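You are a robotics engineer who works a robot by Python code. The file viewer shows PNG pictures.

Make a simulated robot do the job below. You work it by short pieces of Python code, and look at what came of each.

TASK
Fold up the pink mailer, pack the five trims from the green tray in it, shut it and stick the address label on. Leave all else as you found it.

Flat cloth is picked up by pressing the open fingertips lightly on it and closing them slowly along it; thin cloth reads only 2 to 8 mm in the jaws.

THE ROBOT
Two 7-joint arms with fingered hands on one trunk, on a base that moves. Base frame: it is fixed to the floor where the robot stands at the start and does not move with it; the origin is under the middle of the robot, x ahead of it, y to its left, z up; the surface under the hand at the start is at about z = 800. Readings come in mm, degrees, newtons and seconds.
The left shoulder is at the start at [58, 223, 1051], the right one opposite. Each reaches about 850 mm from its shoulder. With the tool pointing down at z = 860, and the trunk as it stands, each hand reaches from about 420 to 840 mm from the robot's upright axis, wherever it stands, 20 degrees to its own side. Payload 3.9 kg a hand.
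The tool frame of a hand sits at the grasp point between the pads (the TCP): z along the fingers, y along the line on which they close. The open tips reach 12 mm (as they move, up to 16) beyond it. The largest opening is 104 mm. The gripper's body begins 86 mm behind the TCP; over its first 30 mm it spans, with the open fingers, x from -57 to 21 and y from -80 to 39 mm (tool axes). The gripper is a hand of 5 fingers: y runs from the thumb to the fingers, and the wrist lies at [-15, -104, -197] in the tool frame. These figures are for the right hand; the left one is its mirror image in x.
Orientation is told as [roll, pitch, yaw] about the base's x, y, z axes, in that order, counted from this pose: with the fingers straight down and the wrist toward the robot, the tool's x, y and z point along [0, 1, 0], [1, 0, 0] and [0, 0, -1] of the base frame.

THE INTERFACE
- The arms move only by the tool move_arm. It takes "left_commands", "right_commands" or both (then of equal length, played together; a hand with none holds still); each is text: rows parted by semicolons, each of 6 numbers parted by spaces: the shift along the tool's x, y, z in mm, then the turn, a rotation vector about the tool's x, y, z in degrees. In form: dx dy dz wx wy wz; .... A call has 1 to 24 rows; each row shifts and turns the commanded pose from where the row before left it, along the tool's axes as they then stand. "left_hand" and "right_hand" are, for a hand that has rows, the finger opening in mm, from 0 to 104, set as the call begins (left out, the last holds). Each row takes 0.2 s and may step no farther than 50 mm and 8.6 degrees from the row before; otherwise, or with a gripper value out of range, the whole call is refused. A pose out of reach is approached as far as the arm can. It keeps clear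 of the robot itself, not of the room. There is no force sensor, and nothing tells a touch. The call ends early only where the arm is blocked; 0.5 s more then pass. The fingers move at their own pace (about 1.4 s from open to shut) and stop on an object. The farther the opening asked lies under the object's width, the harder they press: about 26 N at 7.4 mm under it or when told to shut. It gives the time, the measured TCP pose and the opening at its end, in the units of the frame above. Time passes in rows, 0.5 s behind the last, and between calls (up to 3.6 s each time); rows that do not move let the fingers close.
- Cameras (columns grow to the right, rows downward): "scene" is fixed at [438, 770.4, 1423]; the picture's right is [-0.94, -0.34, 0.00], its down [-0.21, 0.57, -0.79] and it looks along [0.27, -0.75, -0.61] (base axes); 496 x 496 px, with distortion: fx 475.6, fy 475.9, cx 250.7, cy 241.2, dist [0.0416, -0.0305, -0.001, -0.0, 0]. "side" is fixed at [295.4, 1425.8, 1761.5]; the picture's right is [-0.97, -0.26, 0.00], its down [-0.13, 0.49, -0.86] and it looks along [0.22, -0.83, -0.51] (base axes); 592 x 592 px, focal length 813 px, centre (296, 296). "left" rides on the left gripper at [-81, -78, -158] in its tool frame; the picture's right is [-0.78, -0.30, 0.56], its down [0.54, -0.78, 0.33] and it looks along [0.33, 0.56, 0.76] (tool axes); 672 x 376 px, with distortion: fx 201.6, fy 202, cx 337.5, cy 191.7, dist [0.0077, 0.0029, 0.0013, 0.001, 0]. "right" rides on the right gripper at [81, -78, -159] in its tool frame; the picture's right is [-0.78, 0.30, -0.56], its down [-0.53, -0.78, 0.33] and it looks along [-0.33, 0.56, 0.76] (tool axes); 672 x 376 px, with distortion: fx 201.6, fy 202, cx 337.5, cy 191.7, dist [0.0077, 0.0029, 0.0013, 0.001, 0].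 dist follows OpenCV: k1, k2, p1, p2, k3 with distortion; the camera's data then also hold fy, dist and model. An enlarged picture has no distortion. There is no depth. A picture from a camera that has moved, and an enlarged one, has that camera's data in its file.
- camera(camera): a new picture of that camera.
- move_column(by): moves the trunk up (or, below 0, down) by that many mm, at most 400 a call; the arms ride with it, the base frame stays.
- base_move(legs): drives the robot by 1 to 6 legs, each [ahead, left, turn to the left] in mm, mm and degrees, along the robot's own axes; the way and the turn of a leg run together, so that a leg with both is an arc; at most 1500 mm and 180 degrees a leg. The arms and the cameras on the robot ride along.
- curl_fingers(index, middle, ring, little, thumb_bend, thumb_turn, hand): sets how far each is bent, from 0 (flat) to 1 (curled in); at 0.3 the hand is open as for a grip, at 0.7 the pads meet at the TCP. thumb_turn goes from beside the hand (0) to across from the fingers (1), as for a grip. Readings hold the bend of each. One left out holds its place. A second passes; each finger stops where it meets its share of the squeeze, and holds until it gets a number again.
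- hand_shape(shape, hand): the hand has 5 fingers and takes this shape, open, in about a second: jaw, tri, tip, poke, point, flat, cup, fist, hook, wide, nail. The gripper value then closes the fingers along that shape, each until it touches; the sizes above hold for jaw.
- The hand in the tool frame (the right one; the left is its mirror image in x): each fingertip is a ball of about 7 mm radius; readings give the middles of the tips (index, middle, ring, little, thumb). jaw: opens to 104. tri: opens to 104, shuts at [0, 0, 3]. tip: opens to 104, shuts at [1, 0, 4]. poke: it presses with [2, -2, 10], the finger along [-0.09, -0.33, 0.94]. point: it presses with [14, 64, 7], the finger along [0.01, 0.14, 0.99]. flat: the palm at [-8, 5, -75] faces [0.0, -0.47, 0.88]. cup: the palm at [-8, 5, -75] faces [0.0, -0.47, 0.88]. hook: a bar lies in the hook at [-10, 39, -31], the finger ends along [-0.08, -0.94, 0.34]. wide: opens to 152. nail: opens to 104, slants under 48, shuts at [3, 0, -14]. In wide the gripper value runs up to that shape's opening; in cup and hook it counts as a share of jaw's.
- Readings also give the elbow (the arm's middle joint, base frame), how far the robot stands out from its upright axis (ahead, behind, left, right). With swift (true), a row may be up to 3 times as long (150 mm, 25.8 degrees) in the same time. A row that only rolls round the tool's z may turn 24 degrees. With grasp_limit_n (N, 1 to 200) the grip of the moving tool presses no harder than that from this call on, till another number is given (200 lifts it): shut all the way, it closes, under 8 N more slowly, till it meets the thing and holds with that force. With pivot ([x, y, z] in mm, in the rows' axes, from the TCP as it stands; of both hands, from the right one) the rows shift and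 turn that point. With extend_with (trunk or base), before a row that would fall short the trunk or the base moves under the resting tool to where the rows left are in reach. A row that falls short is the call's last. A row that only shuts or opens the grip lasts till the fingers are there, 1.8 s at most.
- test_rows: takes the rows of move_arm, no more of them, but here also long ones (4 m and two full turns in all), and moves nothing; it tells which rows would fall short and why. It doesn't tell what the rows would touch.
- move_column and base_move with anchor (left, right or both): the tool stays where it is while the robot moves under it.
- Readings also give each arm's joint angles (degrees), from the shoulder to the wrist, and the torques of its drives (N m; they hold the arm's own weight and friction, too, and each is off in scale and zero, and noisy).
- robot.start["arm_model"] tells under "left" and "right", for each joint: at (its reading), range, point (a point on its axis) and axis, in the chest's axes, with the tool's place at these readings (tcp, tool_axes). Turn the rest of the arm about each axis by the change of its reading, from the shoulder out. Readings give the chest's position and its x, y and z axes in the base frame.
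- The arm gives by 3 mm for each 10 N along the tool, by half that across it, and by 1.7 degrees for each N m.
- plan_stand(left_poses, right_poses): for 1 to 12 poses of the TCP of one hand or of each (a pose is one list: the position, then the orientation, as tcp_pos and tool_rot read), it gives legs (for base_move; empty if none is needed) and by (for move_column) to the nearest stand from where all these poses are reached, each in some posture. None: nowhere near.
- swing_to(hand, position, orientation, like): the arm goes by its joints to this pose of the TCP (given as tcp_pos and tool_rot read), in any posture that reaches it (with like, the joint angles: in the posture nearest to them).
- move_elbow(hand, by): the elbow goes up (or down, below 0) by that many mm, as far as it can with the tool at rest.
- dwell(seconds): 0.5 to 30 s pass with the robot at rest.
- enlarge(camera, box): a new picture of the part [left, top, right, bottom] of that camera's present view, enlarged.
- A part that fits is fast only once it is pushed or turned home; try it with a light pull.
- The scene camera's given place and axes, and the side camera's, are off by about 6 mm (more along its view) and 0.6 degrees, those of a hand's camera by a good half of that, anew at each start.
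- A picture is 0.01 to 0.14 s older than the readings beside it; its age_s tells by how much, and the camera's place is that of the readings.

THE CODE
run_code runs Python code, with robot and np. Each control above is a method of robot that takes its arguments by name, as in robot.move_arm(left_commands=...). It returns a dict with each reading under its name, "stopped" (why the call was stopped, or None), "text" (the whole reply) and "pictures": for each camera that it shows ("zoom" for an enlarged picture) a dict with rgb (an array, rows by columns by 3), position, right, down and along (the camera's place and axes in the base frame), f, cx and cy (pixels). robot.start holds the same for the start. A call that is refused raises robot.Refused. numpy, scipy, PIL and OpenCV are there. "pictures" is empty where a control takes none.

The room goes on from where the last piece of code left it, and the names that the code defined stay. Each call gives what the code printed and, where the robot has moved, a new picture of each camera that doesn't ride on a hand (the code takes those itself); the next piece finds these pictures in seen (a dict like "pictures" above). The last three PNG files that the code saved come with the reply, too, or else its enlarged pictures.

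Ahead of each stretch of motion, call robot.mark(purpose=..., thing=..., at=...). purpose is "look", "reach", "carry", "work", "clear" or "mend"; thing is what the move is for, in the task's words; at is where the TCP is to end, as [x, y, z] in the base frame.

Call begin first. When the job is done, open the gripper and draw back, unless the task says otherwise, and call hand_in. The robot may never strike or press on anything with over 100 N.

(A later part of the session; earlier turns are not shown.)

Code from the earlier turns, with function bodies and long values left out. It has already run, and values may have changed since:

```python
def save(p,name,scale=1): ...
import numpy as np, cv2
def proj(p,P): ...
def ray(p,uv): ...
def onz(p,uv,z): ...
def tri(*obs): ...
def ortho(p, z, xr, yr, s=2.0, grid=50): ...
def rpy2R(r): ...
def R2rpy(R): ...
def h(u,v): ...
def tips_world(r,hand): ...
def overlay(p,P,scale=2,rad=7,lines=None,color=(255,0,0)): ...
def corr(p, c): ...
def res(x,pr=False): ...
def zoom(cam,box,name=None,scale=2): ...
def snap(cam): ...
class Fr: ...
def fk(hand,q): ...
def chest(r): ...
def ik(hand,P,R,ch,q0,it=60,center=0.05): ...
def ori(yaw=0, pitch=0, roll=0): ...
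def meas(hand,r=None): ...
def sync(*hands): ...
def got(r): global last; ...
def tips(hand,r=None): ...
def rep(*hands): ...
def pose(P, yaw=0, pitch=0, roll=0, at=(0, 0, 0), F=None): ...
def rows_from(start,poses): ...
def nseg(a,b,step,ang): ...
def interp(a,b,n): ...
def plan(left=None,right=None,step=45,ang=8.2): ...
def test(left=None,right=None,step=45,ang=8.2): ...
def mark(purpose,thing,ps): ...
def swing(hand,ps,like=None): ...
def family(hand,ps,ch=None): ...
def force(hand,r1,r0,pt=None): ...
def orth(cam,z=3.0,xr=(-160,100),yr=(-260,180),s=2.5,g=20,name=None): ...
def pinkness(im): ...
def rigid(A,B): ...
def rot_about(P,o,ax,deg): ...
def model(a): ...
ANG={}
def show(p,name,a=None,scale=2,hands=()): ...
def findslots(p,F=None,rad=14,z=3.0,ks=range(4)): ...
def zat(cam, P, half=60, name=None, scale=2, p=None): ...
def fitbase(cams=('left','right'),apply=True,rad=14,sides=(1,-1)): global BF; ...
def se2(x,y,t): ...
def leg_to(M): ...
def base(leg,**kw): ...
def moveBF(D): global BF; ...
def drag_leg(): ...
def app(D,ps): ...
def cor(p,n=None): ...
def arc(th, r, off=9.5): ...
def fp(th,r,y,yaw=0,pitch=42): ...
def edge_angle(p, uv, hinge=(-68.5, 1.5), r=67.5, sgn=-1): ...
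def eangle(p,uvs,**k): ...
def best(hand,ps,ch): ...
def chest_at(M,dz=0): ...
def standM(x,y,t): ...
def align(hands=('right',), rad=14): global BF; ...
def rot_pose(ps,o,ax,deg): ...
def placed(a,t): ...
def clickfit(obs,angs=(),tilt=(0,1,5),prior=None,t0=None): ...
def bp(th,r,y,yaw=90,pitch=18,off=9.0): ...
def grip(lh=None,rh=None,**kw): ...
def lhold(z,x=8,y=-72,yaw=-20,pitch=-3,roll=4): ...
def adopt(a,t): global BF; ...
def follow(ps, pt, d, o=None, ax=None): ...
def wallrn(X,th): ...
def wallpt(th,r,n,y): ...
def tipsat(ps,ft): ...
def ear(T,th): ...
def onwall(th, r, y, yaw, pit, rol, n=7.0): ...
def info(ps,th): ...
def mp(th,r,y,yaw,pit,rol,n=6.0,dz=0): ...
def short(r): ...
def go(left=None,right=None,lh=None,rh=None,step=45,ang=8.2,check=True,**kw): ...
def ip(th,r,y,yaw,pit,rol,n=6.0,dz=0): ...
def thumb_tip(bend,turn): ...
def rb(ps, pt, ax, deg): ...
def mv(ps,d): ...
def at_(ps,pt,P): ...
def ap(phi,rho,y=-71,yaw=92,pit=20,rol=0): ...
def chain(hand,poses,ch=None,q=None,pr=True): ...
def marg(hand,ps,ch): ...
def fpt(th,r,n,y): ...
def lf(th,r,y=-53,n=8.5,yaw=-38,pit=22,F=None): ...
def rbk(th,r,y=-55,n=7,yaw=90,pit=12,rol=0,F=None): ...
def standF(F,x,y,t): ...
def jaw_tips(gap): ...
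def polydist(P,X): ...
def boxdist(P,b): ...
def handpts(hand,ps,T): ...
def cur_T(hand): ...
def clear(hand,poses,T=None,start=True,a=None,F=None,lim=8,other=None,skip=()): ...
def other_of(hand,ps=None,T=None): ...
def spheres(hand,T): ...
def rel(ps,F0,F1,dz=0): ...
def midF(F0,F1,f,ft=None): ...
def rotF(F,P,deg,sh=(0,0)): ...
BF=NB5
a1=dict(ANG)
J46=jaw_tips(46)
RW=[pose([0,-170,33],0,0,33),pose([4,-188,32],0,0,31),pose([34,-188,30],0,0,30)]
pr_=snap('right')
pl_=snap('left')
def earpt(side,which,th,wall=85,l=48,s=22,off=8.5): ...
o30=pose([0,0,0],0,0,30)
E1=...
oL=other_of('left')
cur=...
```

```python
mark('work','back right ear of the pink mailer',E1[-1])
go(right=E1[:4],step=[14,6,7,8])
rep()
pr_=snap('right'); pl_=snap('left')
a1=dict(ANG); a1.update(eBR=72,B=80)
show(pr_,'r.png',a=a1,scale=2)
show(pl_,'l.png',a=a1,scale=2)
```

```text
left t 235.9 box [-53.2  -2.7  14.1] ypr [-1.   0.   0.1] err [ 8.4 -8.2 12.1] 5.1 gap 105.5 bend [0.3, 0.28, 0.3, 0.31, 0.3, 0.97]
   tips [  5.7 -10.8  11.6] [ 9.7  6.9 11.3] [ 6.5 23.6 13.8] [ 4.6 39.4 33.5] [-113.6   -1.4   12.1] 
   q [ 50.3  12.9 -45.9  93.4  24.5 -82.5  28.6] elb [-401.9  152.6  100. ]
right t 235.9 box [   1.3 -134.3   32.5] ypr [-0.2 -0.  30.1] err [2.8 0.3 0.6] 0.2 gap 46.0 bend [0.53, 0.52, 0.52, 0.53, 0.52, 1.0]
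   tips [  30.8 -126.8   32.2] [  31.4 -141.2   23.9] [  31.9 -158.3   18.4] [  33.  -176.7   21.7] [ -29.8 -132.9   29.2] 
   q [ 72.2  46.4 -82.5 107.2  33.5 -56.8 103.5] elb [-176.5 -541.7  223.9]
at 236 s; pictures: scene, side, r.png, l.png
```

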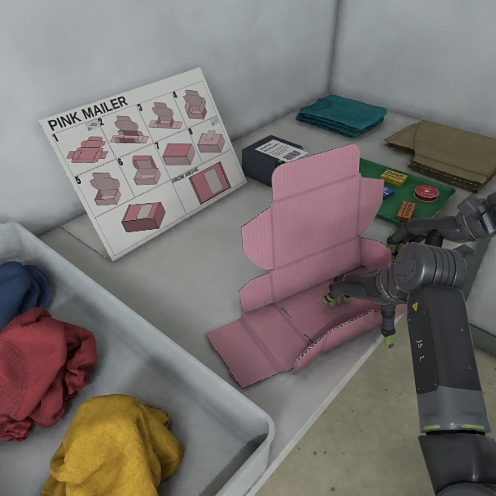

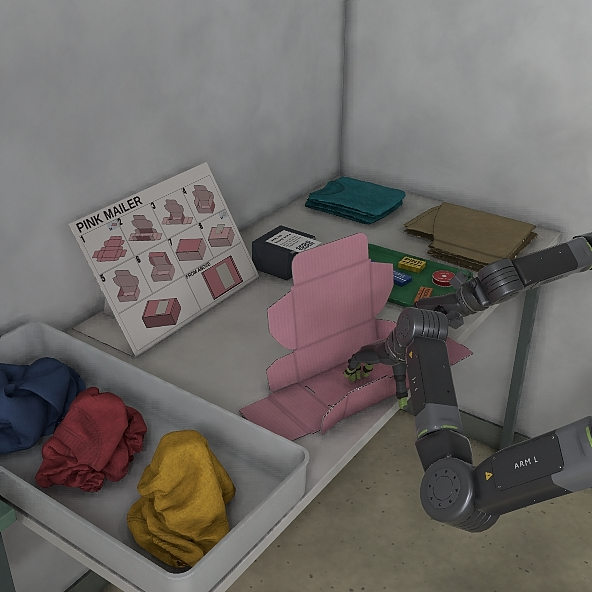

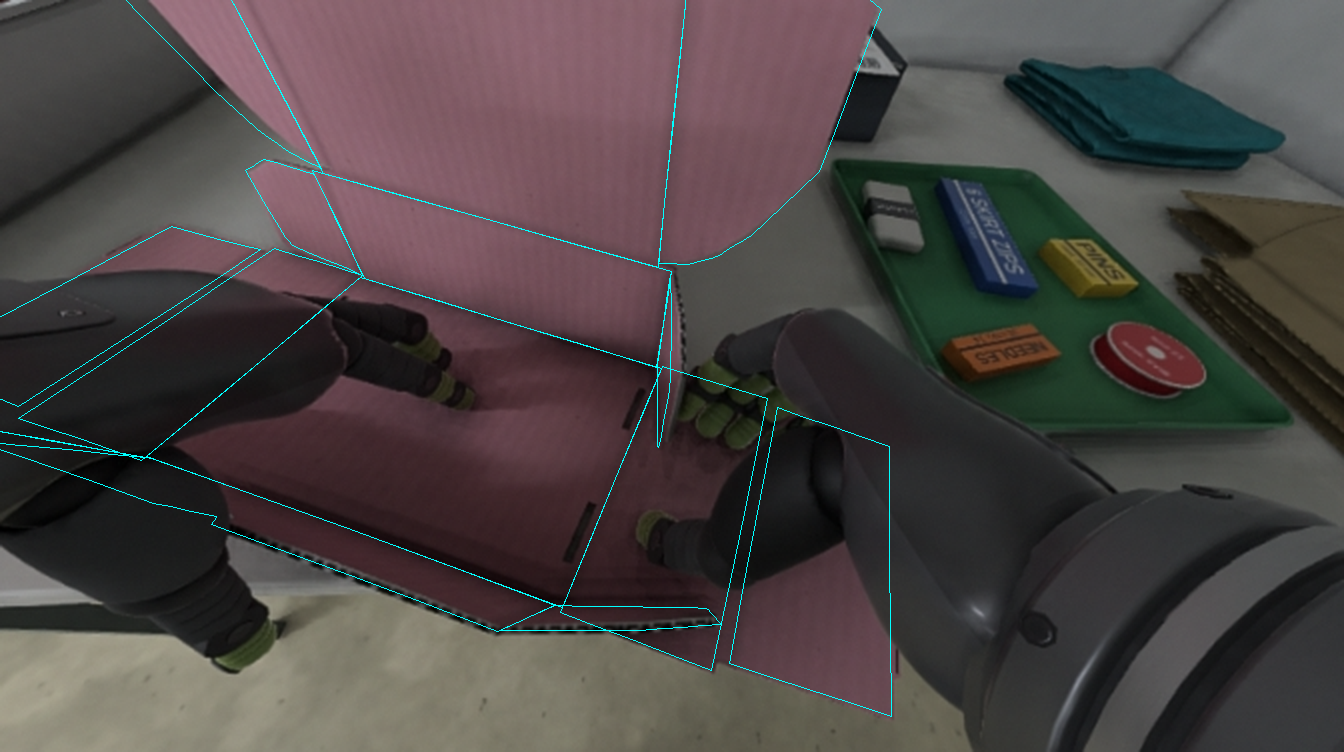

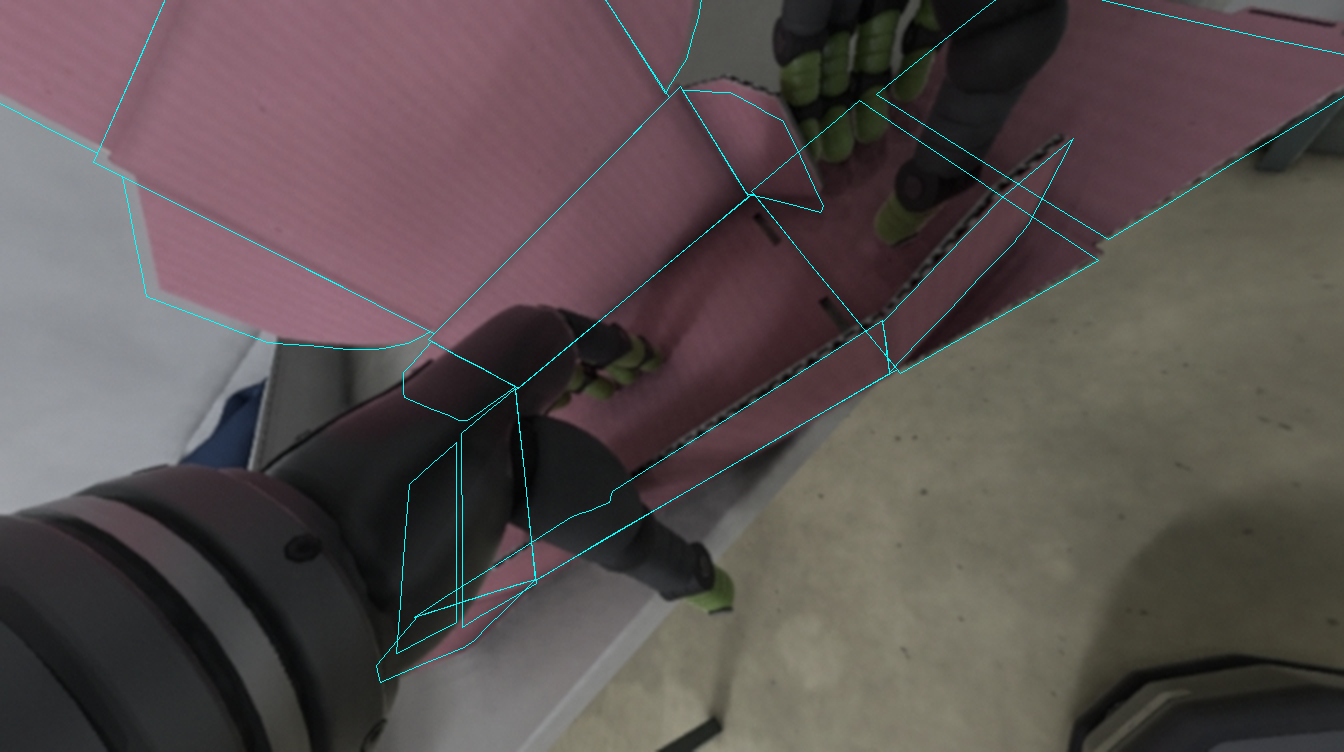

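```python
E2=[at_(o30,J46[0],earpt(-1,1,th,w)-np.array([2,0,2])) for th,w in((95,76),(115,75),(134,75))]
go(right=E2,step=8)
rep('right')
pr_=snap('right'); pl_=snap('left')
a1=dict(ANG); a1.update(eBR=132,B=75)
show(pr_,'r.png',a=a1,scale=2)
show(pl_,'l.png',a=a1,scale=2)
```

```text
right t 238.4 box [  4.1 -85.9  33.6] ypr [-0.2 -0.  30.1] err [ 2.4 -1.4  1.1] 0.2 gap 45.4 bend [0.52, 0.52, 0.52, 0.53, 0.52, 1.0]
   tips [ 33.6 -78.4  33.3] [ 34.1 -92.8  25. ] [  34.7 -109.9   19.5] [  35.7 -128.3   22.8] [-27.  -84.5  30.3] 
   q [ 72.5  37.8 -81.6 101.7  32.5 -60.  104.1] elb [-162.7 -491.5  216. ]
at 238 s; pictures: scene, side, r.png, l.png
```

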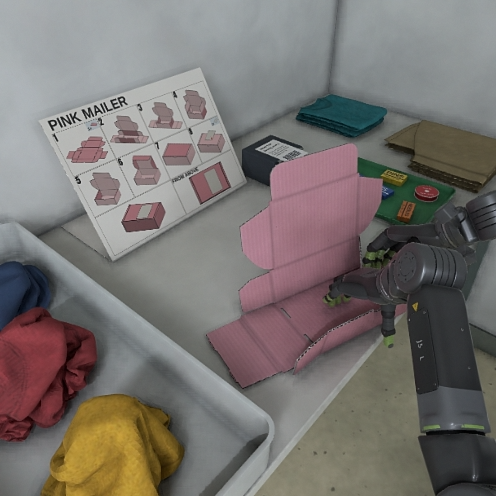

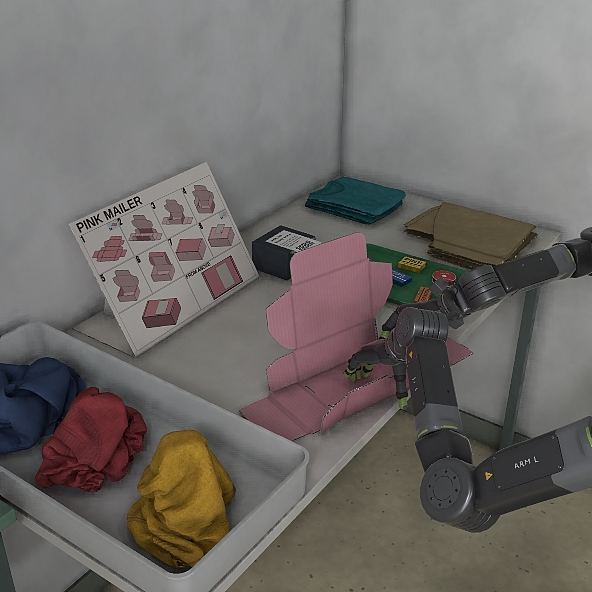

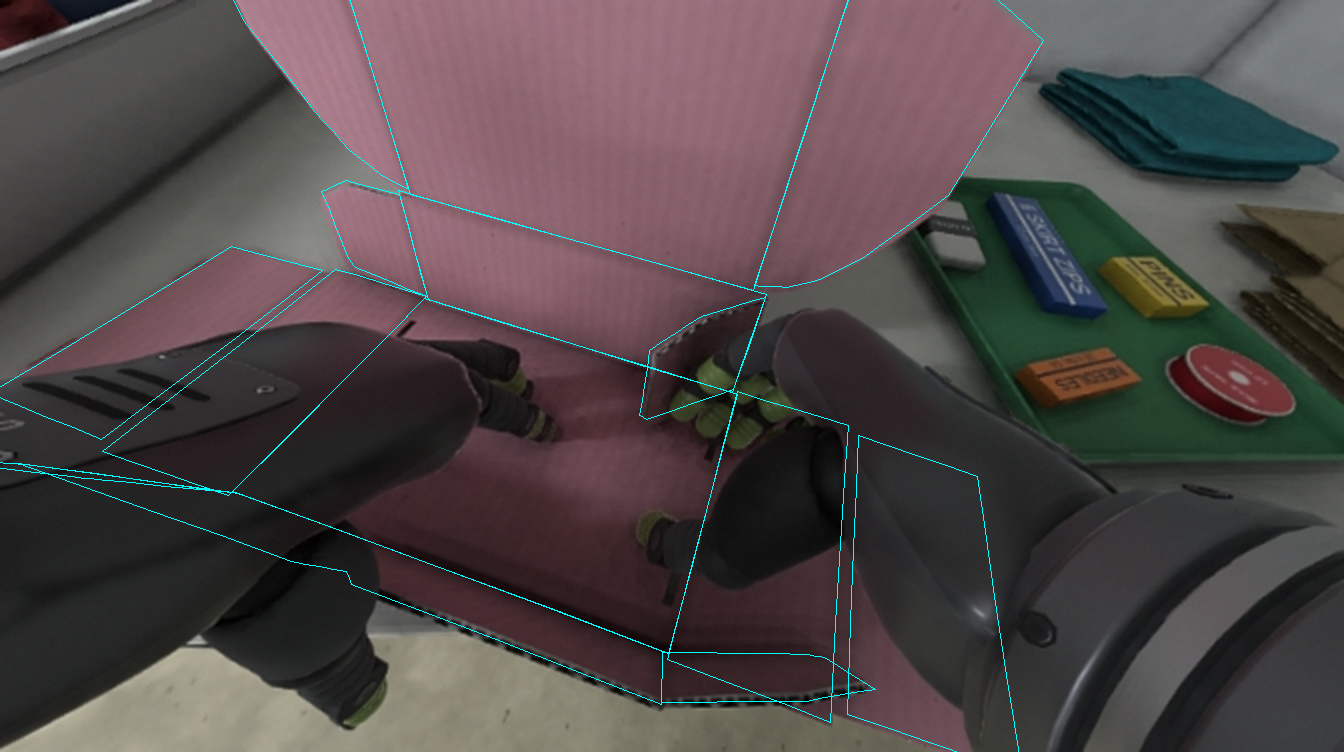

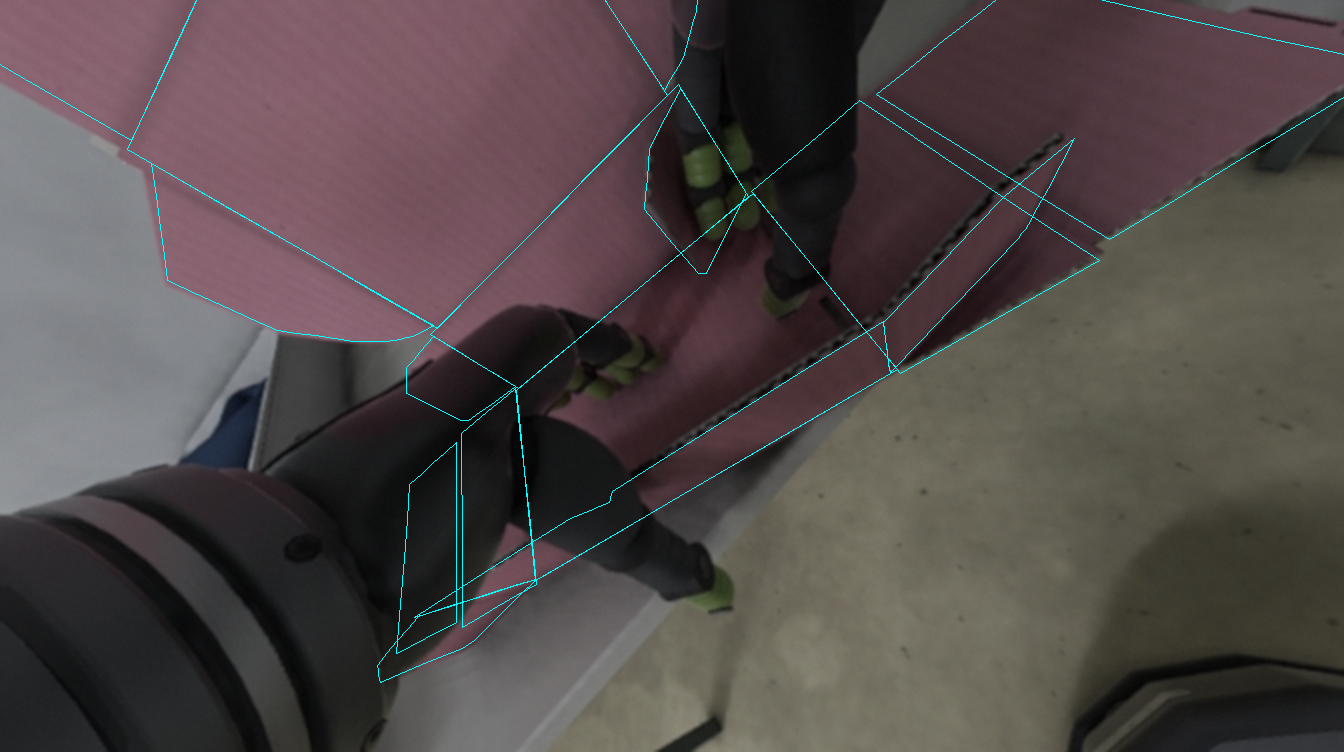

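```python
o30b=pose([0,0,0],-12,0,30)
E3=[pose([-3,-130,33],0,0,30),pose([-12,-176,30],-4,0,30),pose([-28,-190,29],-8,0,30),at_(o30b,J46[4],[-72,-180,27]),at_(o30b,J46[4],[-74,-158,26])]
E4=[at_(o30b,J46[4],earpt(-1,-1,th,w)-np.array([2,0,0])) for th,w in((20,80),(42,81),(66,80),(90,80),(112,79),(134,79))]
cur=True
for s,(th,thb) in zip(E3+E4,[(17,80)]+[(17,76)]*4+[(20,76),(42,76),(66,76),(90,85),(112,105),(134,128)]):
    a2=dict(ANG); a2.update(eFR=th,eBR=thb,F=80)
    clear('right',[s],T=46,a=a2,start=cur,lim=8,other=oL); cur=s
    print('        ',tipsat(s,J46)[[0,2,4]].round().tolist())
chain('right',[E3[3],E4[-1]])
```

```text
r 0 [  -3. -130.   33.] {'eBR': (-10, 'index')}
         [[28.0, -122.0, 32.0], [28.0, -153.0, 19.0], [-34.0, -129.0, 30.0]]
  r 0 [ -12. -176.   30.] {'eBR': (6, 'index'), 'eFR': (2, 'thumb'), 'iR': (6, 'ring')}
         [[20.0, -171.0, 29.0], [18.0, -202.0, 16.0], [-43.0, -172.0, 27.0]]
  r 0 [ -28. -190.   29.] {'eFR': (2, 'thumb'), 'iR': (5, 'ring')}
         [[4.0, -187.0, 28.0], [-0.0, -218.0, 15.0], [-59.0, -184.0, 26.0]]
  r 0 [ -42. -188.   30.] {'iR': (6, 'ring')}
         [[-9.0, -187.0, 28.0], [-16.0, -217.0, 16.0], [-72.0, -180.0, 27.0]]
  r 0 [ -44. -166.   29.] {'iR': (5, 'ring'), 'eFR': (8, 'thumb')}
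         [[-11.0, -165.0, 27.0], [-18.0, -195.0, 15.0], [-74.0, -158.0, 26.0]]
  r 0 [ -36. -160.   27.] {'eFR': (1, 'thumb'), 'iR': (4, 'ring'), 'table': (7, 'ring')}
         [[-3.0, -159.0, 26.0], [-10.0, -189.0, 14.0], [-66.0, -152.0, 25.0]]
  r 0 [ -18. -153.   30.] {'iR': (5, 'ring'), 'table': (8, 'ring'), 'eFR': (1, 'thumb')}
         [[14.0, -152.0, 29.0], [8.0, -183.0, 16.0], [-48.0, -145.0, 27.0]]
  r 0 [  -4. -139.   33.] {'oR': (8, 'ring'), 'iR': (8, 'ring'), 'eFR': (0, 'thumb')}
         [[28.0, -138.0, 31.0], [22.0, -169.0, 19.0], [-35.0, -131.0, 30.0]]
  r 0 [   3. -121.   34.] {'eFR': (-1, 'thumb'), 'eBR': (4, 'index')}
         [[36.0, -120.0, 33.0], [29.0, -150.0, 21.0], [-27.0, -112.0, 32.0]]
  r 0 [   3. -102.   35.] {'eFR': (-1, 'thumb'), 'eBR': (-1, 'index')}
         [[35.0, -101.0, 33.0], [29.0, -131.0, 21.0], [-28.0, -94.0, 32.0]]
  r 0 [ -5. -85.  33.] {'eFR': (-2, 'thumb'), 'eBR': (4, 'index')}
         [[28.0, -84.0, 32.0], [21.0, -114.0, 20.0], [-35.0, -77.0, 31.0]]
r tcp [ -42. -188.   30.] wrist [-166. -275.  193.] elb [-215. -575.  185.] [ 56.  51. -69. 122.  23. -73. 112.] e 0.0 mg 22
r tcp [ -5. -85.  33.] wrist [-129. -172.  197.] elb [-187. -466.  148.] [ 58.  31. -64. 104.  20. -78. 105.] e 0.0 mg 37
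at 238 s; pictures: none, as the robot has not moved
```

```python
E3[1]=pose([-9,-181,30],-4,0,30); E3[2]=pose([-27,-193,29],-8,0,30)
mark('reach','front right ear of the pink mailer',E3[-1])
go(right=E3,step=[22,30,20,16,14])
rep('right')
mark('work','front right ear of the pink mailer',E4[-1])
go(right=E4[:3],step=[6,7,8])
pr_=snap('right'); pl_=snap('left')
a1=dict(ANG); a1.update(eBR=76,B=76,eFR=66,F=80)
show(pr_,'r.png',a=a1,scale=2)
show(pl_,'l.png',a=a1,scale=2)
rep('right')
```

```text
right t 240.9 box [ -42.9 -168.3   28.4] ypr [-12.1   0.3  30.3] err [ 0.6 -2.3 -0.2] 0.4 gap 46.0 bend [0.52, 0.52, 0.52, 0.53, 0.52, 1.0]
   tips [ -12.5 -167.1   28.3] [ -14.8 -181.2   20. ] [ -17.8 -198.1   14.4] [ -20.6 -216.3   17.7] [ -73.  -160.5   25. ] 
   q [ 66.7  49.1 -81.  120.3  23.  -72.8 119.5] elb [-189.8 -554.5  206.2]
right t 243.0 box [  -2.2 -139.9   32. ] ypr [-11.8   0.2  30.1] err [ 1.8 -0.6 -0.8] 0.3 gap 45.1 bend [0.52, 0.52, 0.52, 0.53, 0.54, 1.0]
   tips [  28.2 -138.6   31.9] [  25.9 -152.7   23.5] [  23.  -169.6   18. ] [  20.3 -187.8   21.3] [ -33.1 -132.5   27.5] 
   q [ 69.7  43.8 -80.5 110.4  26.5 -69.6 115.7] elb [-173.7 -527.8  212.6]
at 243 s; pictures: scene, side, r.png, l.png
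```

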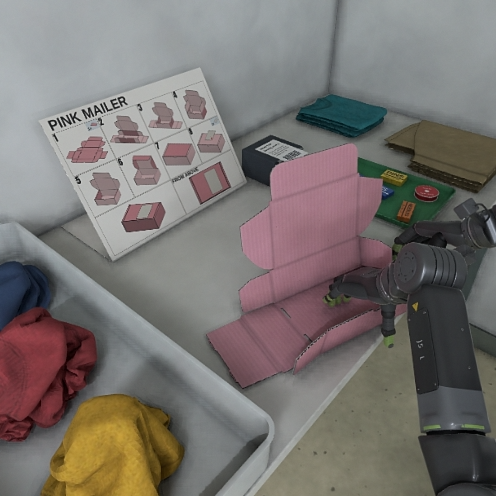

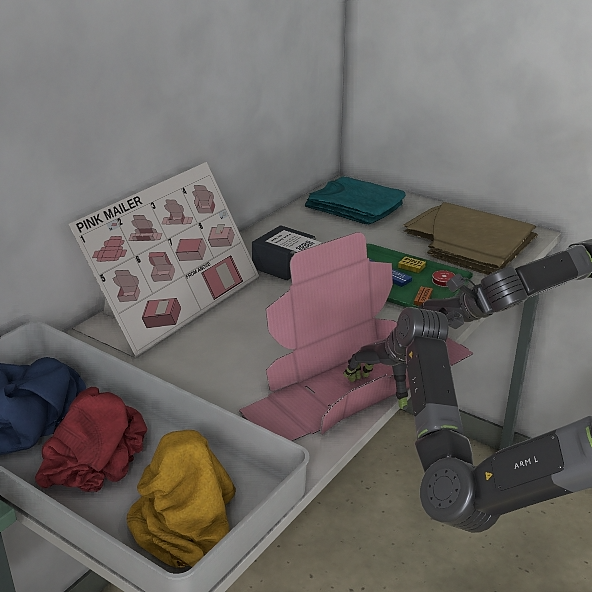

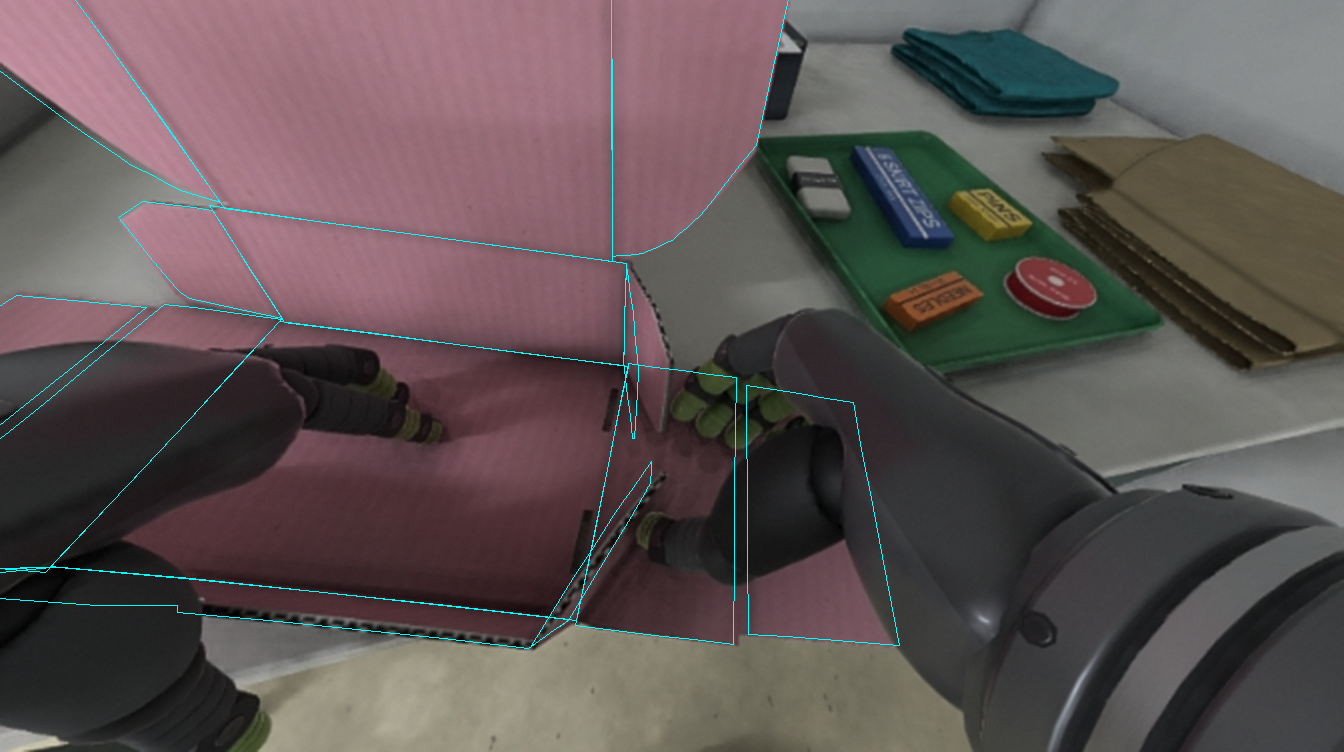

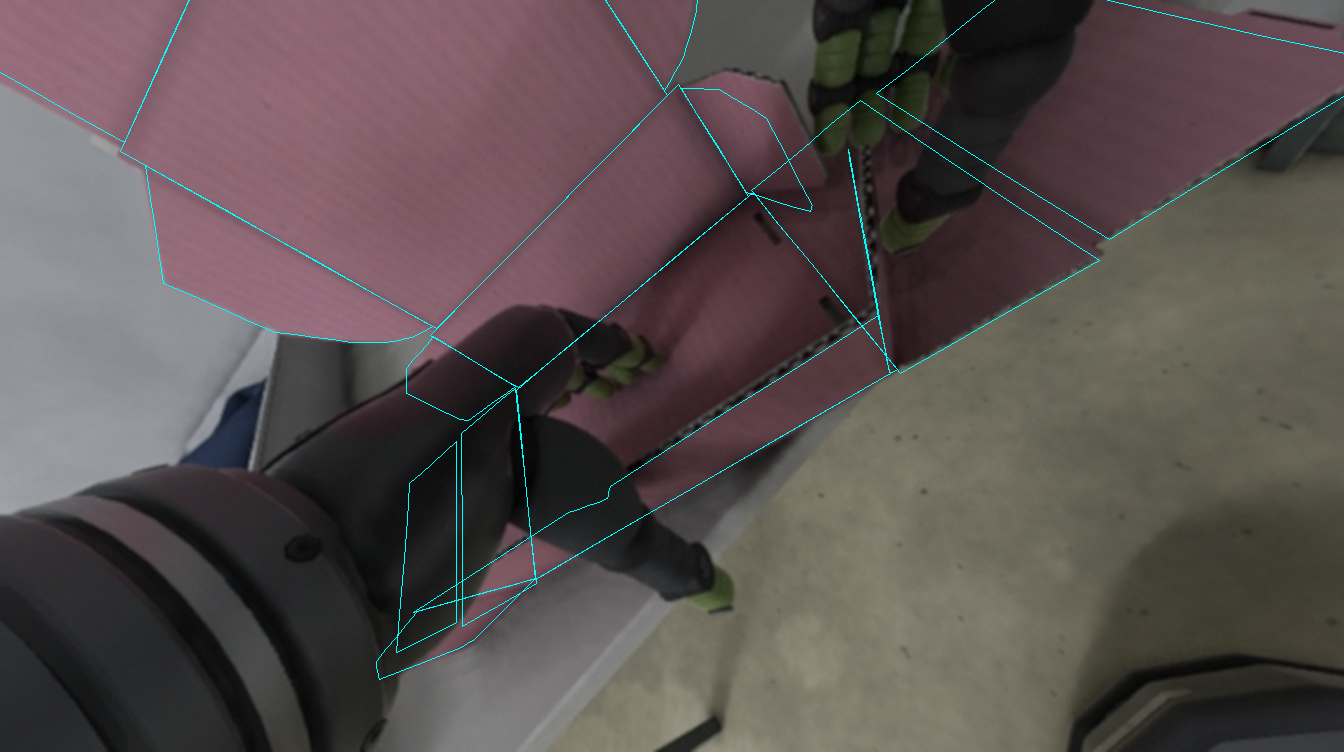

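```python
o30c=pose([0,0,0],-7,0,30)
E5=[E4[3],at_(pose([0,0,0],-9,0,30),J46[4],[-29,-93,32]),at_(o30c,J46[4],[-33,-75,31])]
print(tipsat(E5[-1],J46).round())
go(right=E5,step=8)
pr_=snap('right'); pl_=snap('left')
a1=dict(ANG); a1.update(eBR=136,B=75,eFR=136,F=79)
show(pr_,'r.png',a=a1,scale=2)
show(pl_,'l.png',a=a1,scale=2)
rep('right')
```

```text
[[  30.  -77.   32.]
 [  27.  -92.   25.]
 [  26. -107.   20.]
 [  24. -128.   24.]
 [ -33.  -75.   31.]]
right t 245.4 box [ -0.2 -81.   33.1] ypr [-7.   0.2 30.5] err [ 1.8 -0.6 -0.5] 0.5 gap 45.6 bend [0.52, 0.52, 0.52, 0.53, 0.52, 1.0]
   tips [ 30. -77.  33.] [ 28.9 -91.3  24.6] [  27.5 -108.4   18.9] [  26.3 -126.7   22.1] [-30.2 -74.9  31.5] 
   q [ 71.9  35.2 -81.3 102.9  28.1 -67.3 112. ] elb [-159.  -483.4  207.5]
at 246 s; pictures: scene, side, r.png, l.png
```

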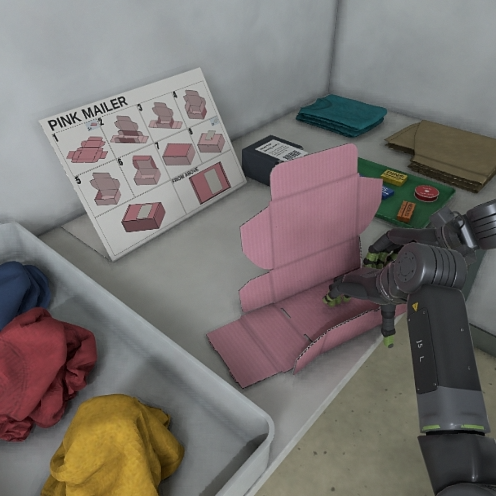

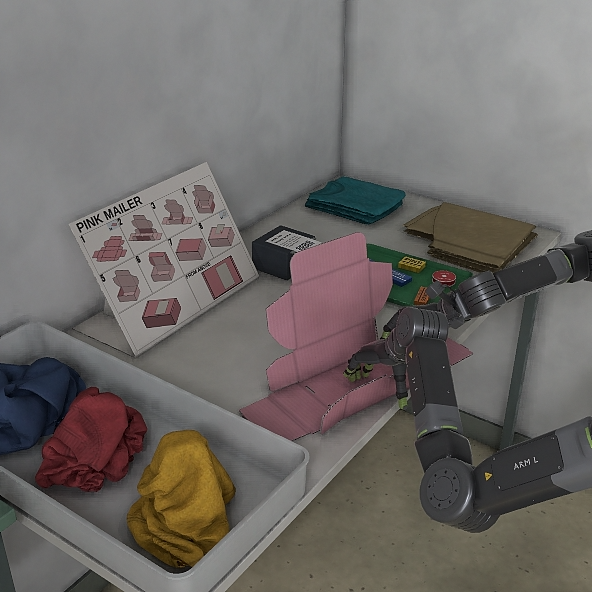

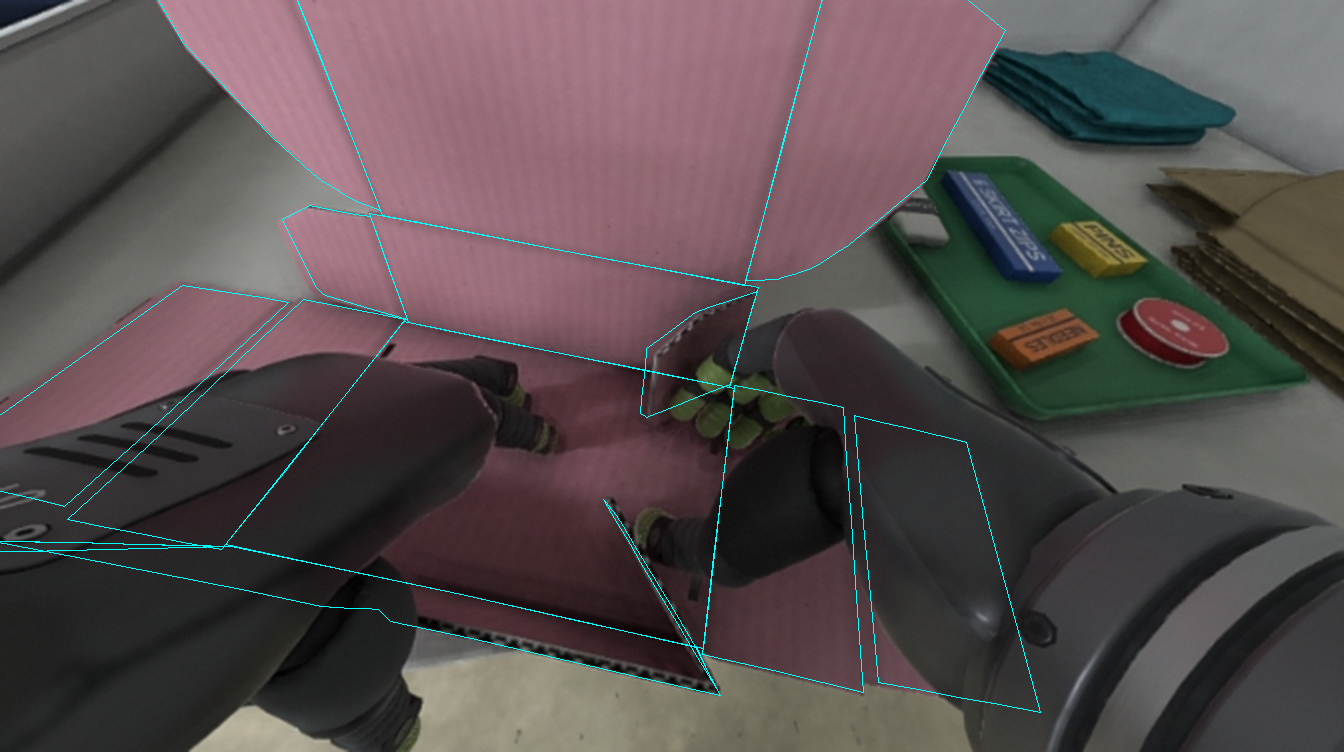

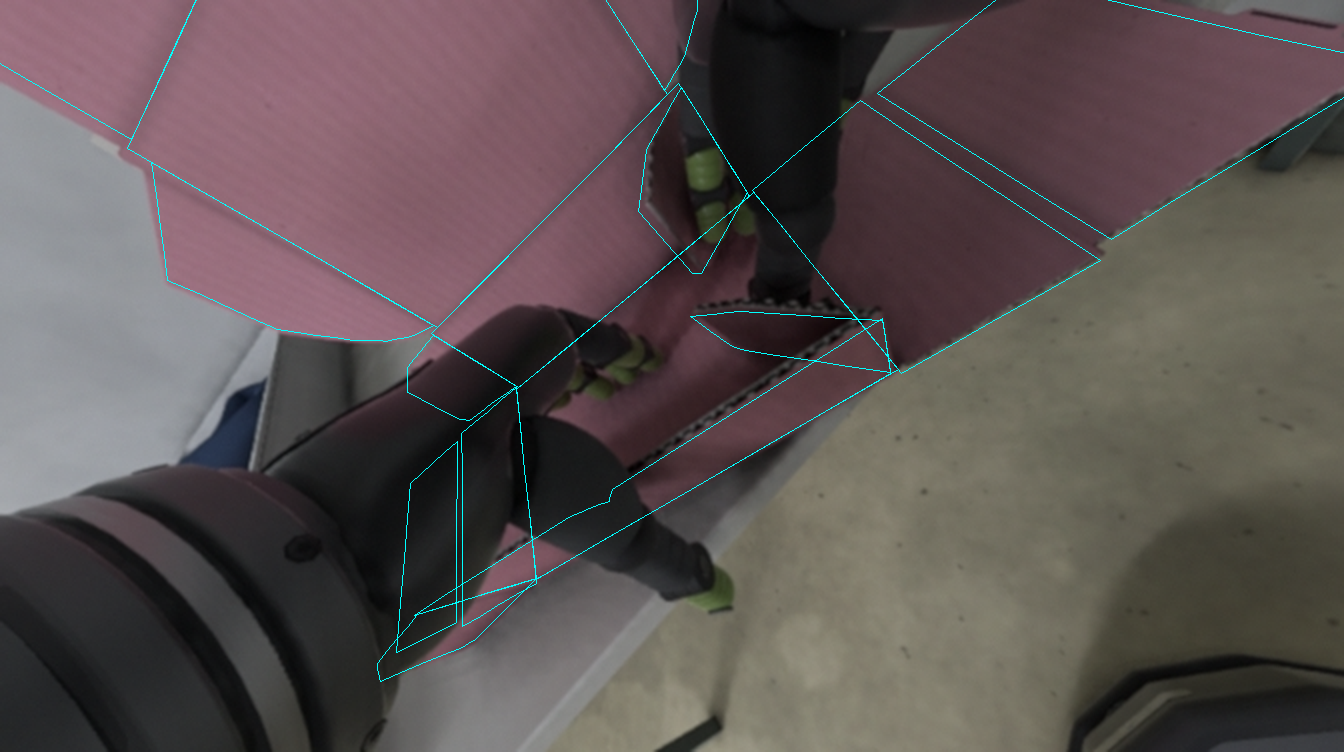

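```python
s=mv(E5[-1],[0,7,0]) if False else (E5[-1][0]+BF.R@np.array([0,7,0]),E5[-1][1])
go(right=[s,s],rh=60,step=3)
pr_=snap('right'); pl_=snap('left')
a1=dict(ANG); a1.update(eBR=143,B=75,eFR=143,F=79)
show(pr_,'r.png',a=a1,scale=2)
show(pl_,'l.png',a=a1,scale=2)
rep('right')
```

```text
right t 246.9 box [ -0.9 -74.3  33.5] ypr [-7.   0.2 30.5] err [ 1.  -1.  -0.1] 0.5 gap 42.9 bend [0.55, 0.52, 0.47, 0.47, 0.58, 1.0]
   tips [ 26.6 -70.2  32.8] [ 28.9 -85.3  25.8] [  34.3 -103.1   19. ] [  33.2 -122.1   21.8] [-18.6 -71.1  32.4] 
   q [ 72.   34.2 -81.2 102.3  28.  -67.9 112.1] elb [-155.  -474.5  208.8]
at 247 s; pictures: scene, side, r.png, l.png
```

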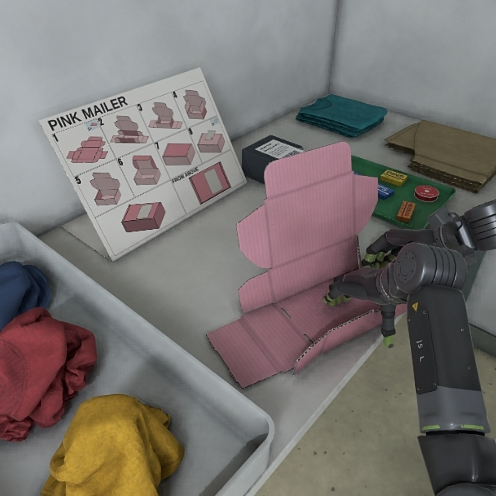

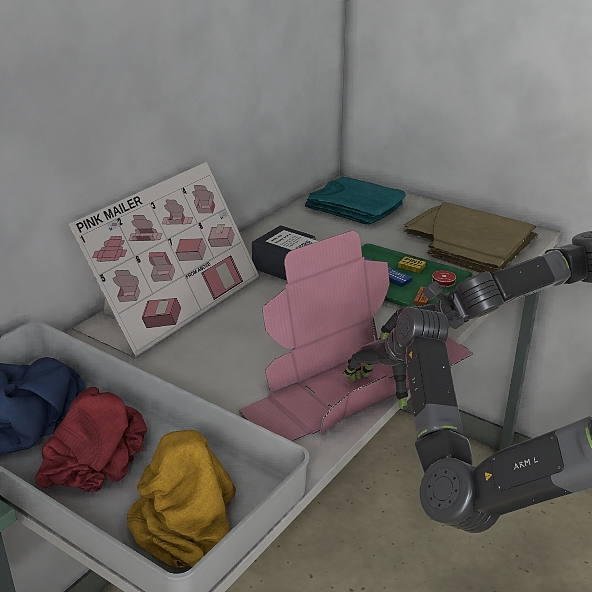

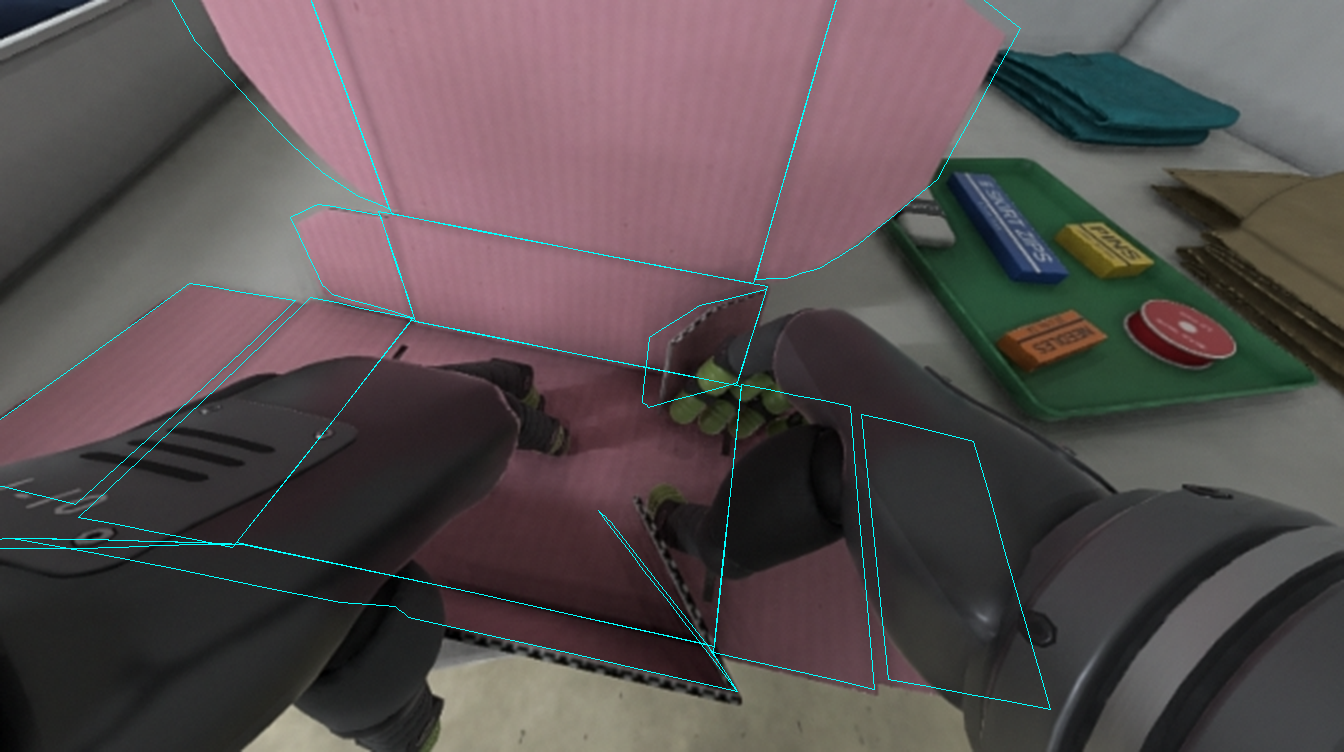

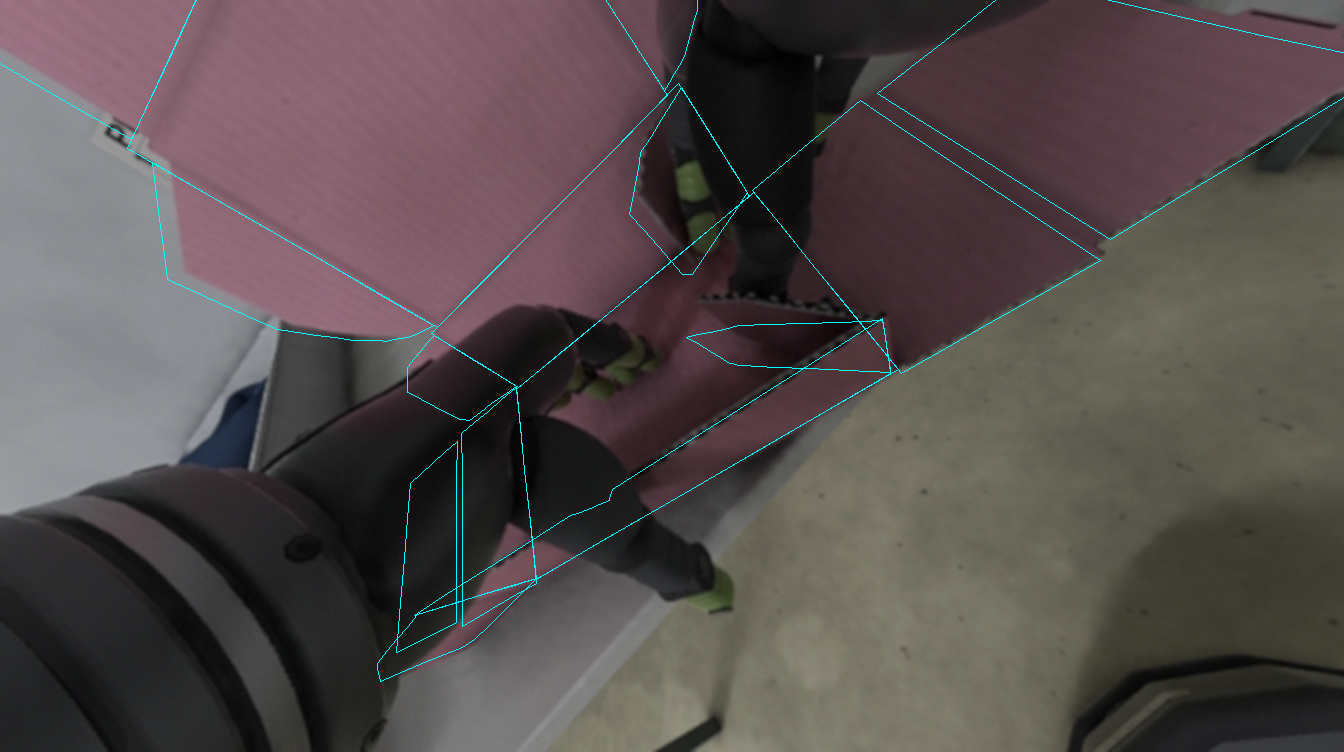

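```python
for i in range(2):
    r=got(robot.dwell(seconds=0.5))
    print(r['time_s'],r['right_bend'],r['right_finger_gap'],r['right_fingertips'])
pr_=snap('right'); pl_=snap('left')
show(pr_,'r.png',a=a1,scale=2)
show(pl_,'l.png',a=a1,scale=2)
rep('right')
```

```text
247.4 [0.5, 0.48, 0.47, 0.47, 0.51, 1.0] 51.6 [[6.0, 32.7, 3.8], [-10.8, 35.6, 3.9], [-28.4, 38.4, 0.3], [-43.3, 39.6, -11.8], [-0.5, -32.3, 2.5]]
247.9 [0.49, 0.48, 0.47, 0.47, 0.5, 1.0] 55.2 [[6.2, 33.5, 4.4], [-10.8, 35.6, 3.9], [-28.4, 38.4, 0.3], [-43.3, 39.6, -11.8], [0.0, -35.3, 2.2]]
right t 247.9 box [ -0.9 -74.3  33.3] ypr [-7.   0.2 30.5] err [ 1.  -1.  -0.3] 0.5 gap 55.2 bend [0.49, 0.48, 0.47, 0.47, 0.5, 1.0]
   tips [ 33.3 -70.8  32.8] [ 33.6 -85.9  24.6] [  34.3 -103.1   18.8] [  33.2 -122.1   21.6] [-35.8 -68.9  31.3] 
   q [ 72.   34.1 -81.2 102.3  28.  -67.9 112.1] elb [-155.  -474.5  208.8]
at 248 s; pictures: scene, side, r.png, l.png
```

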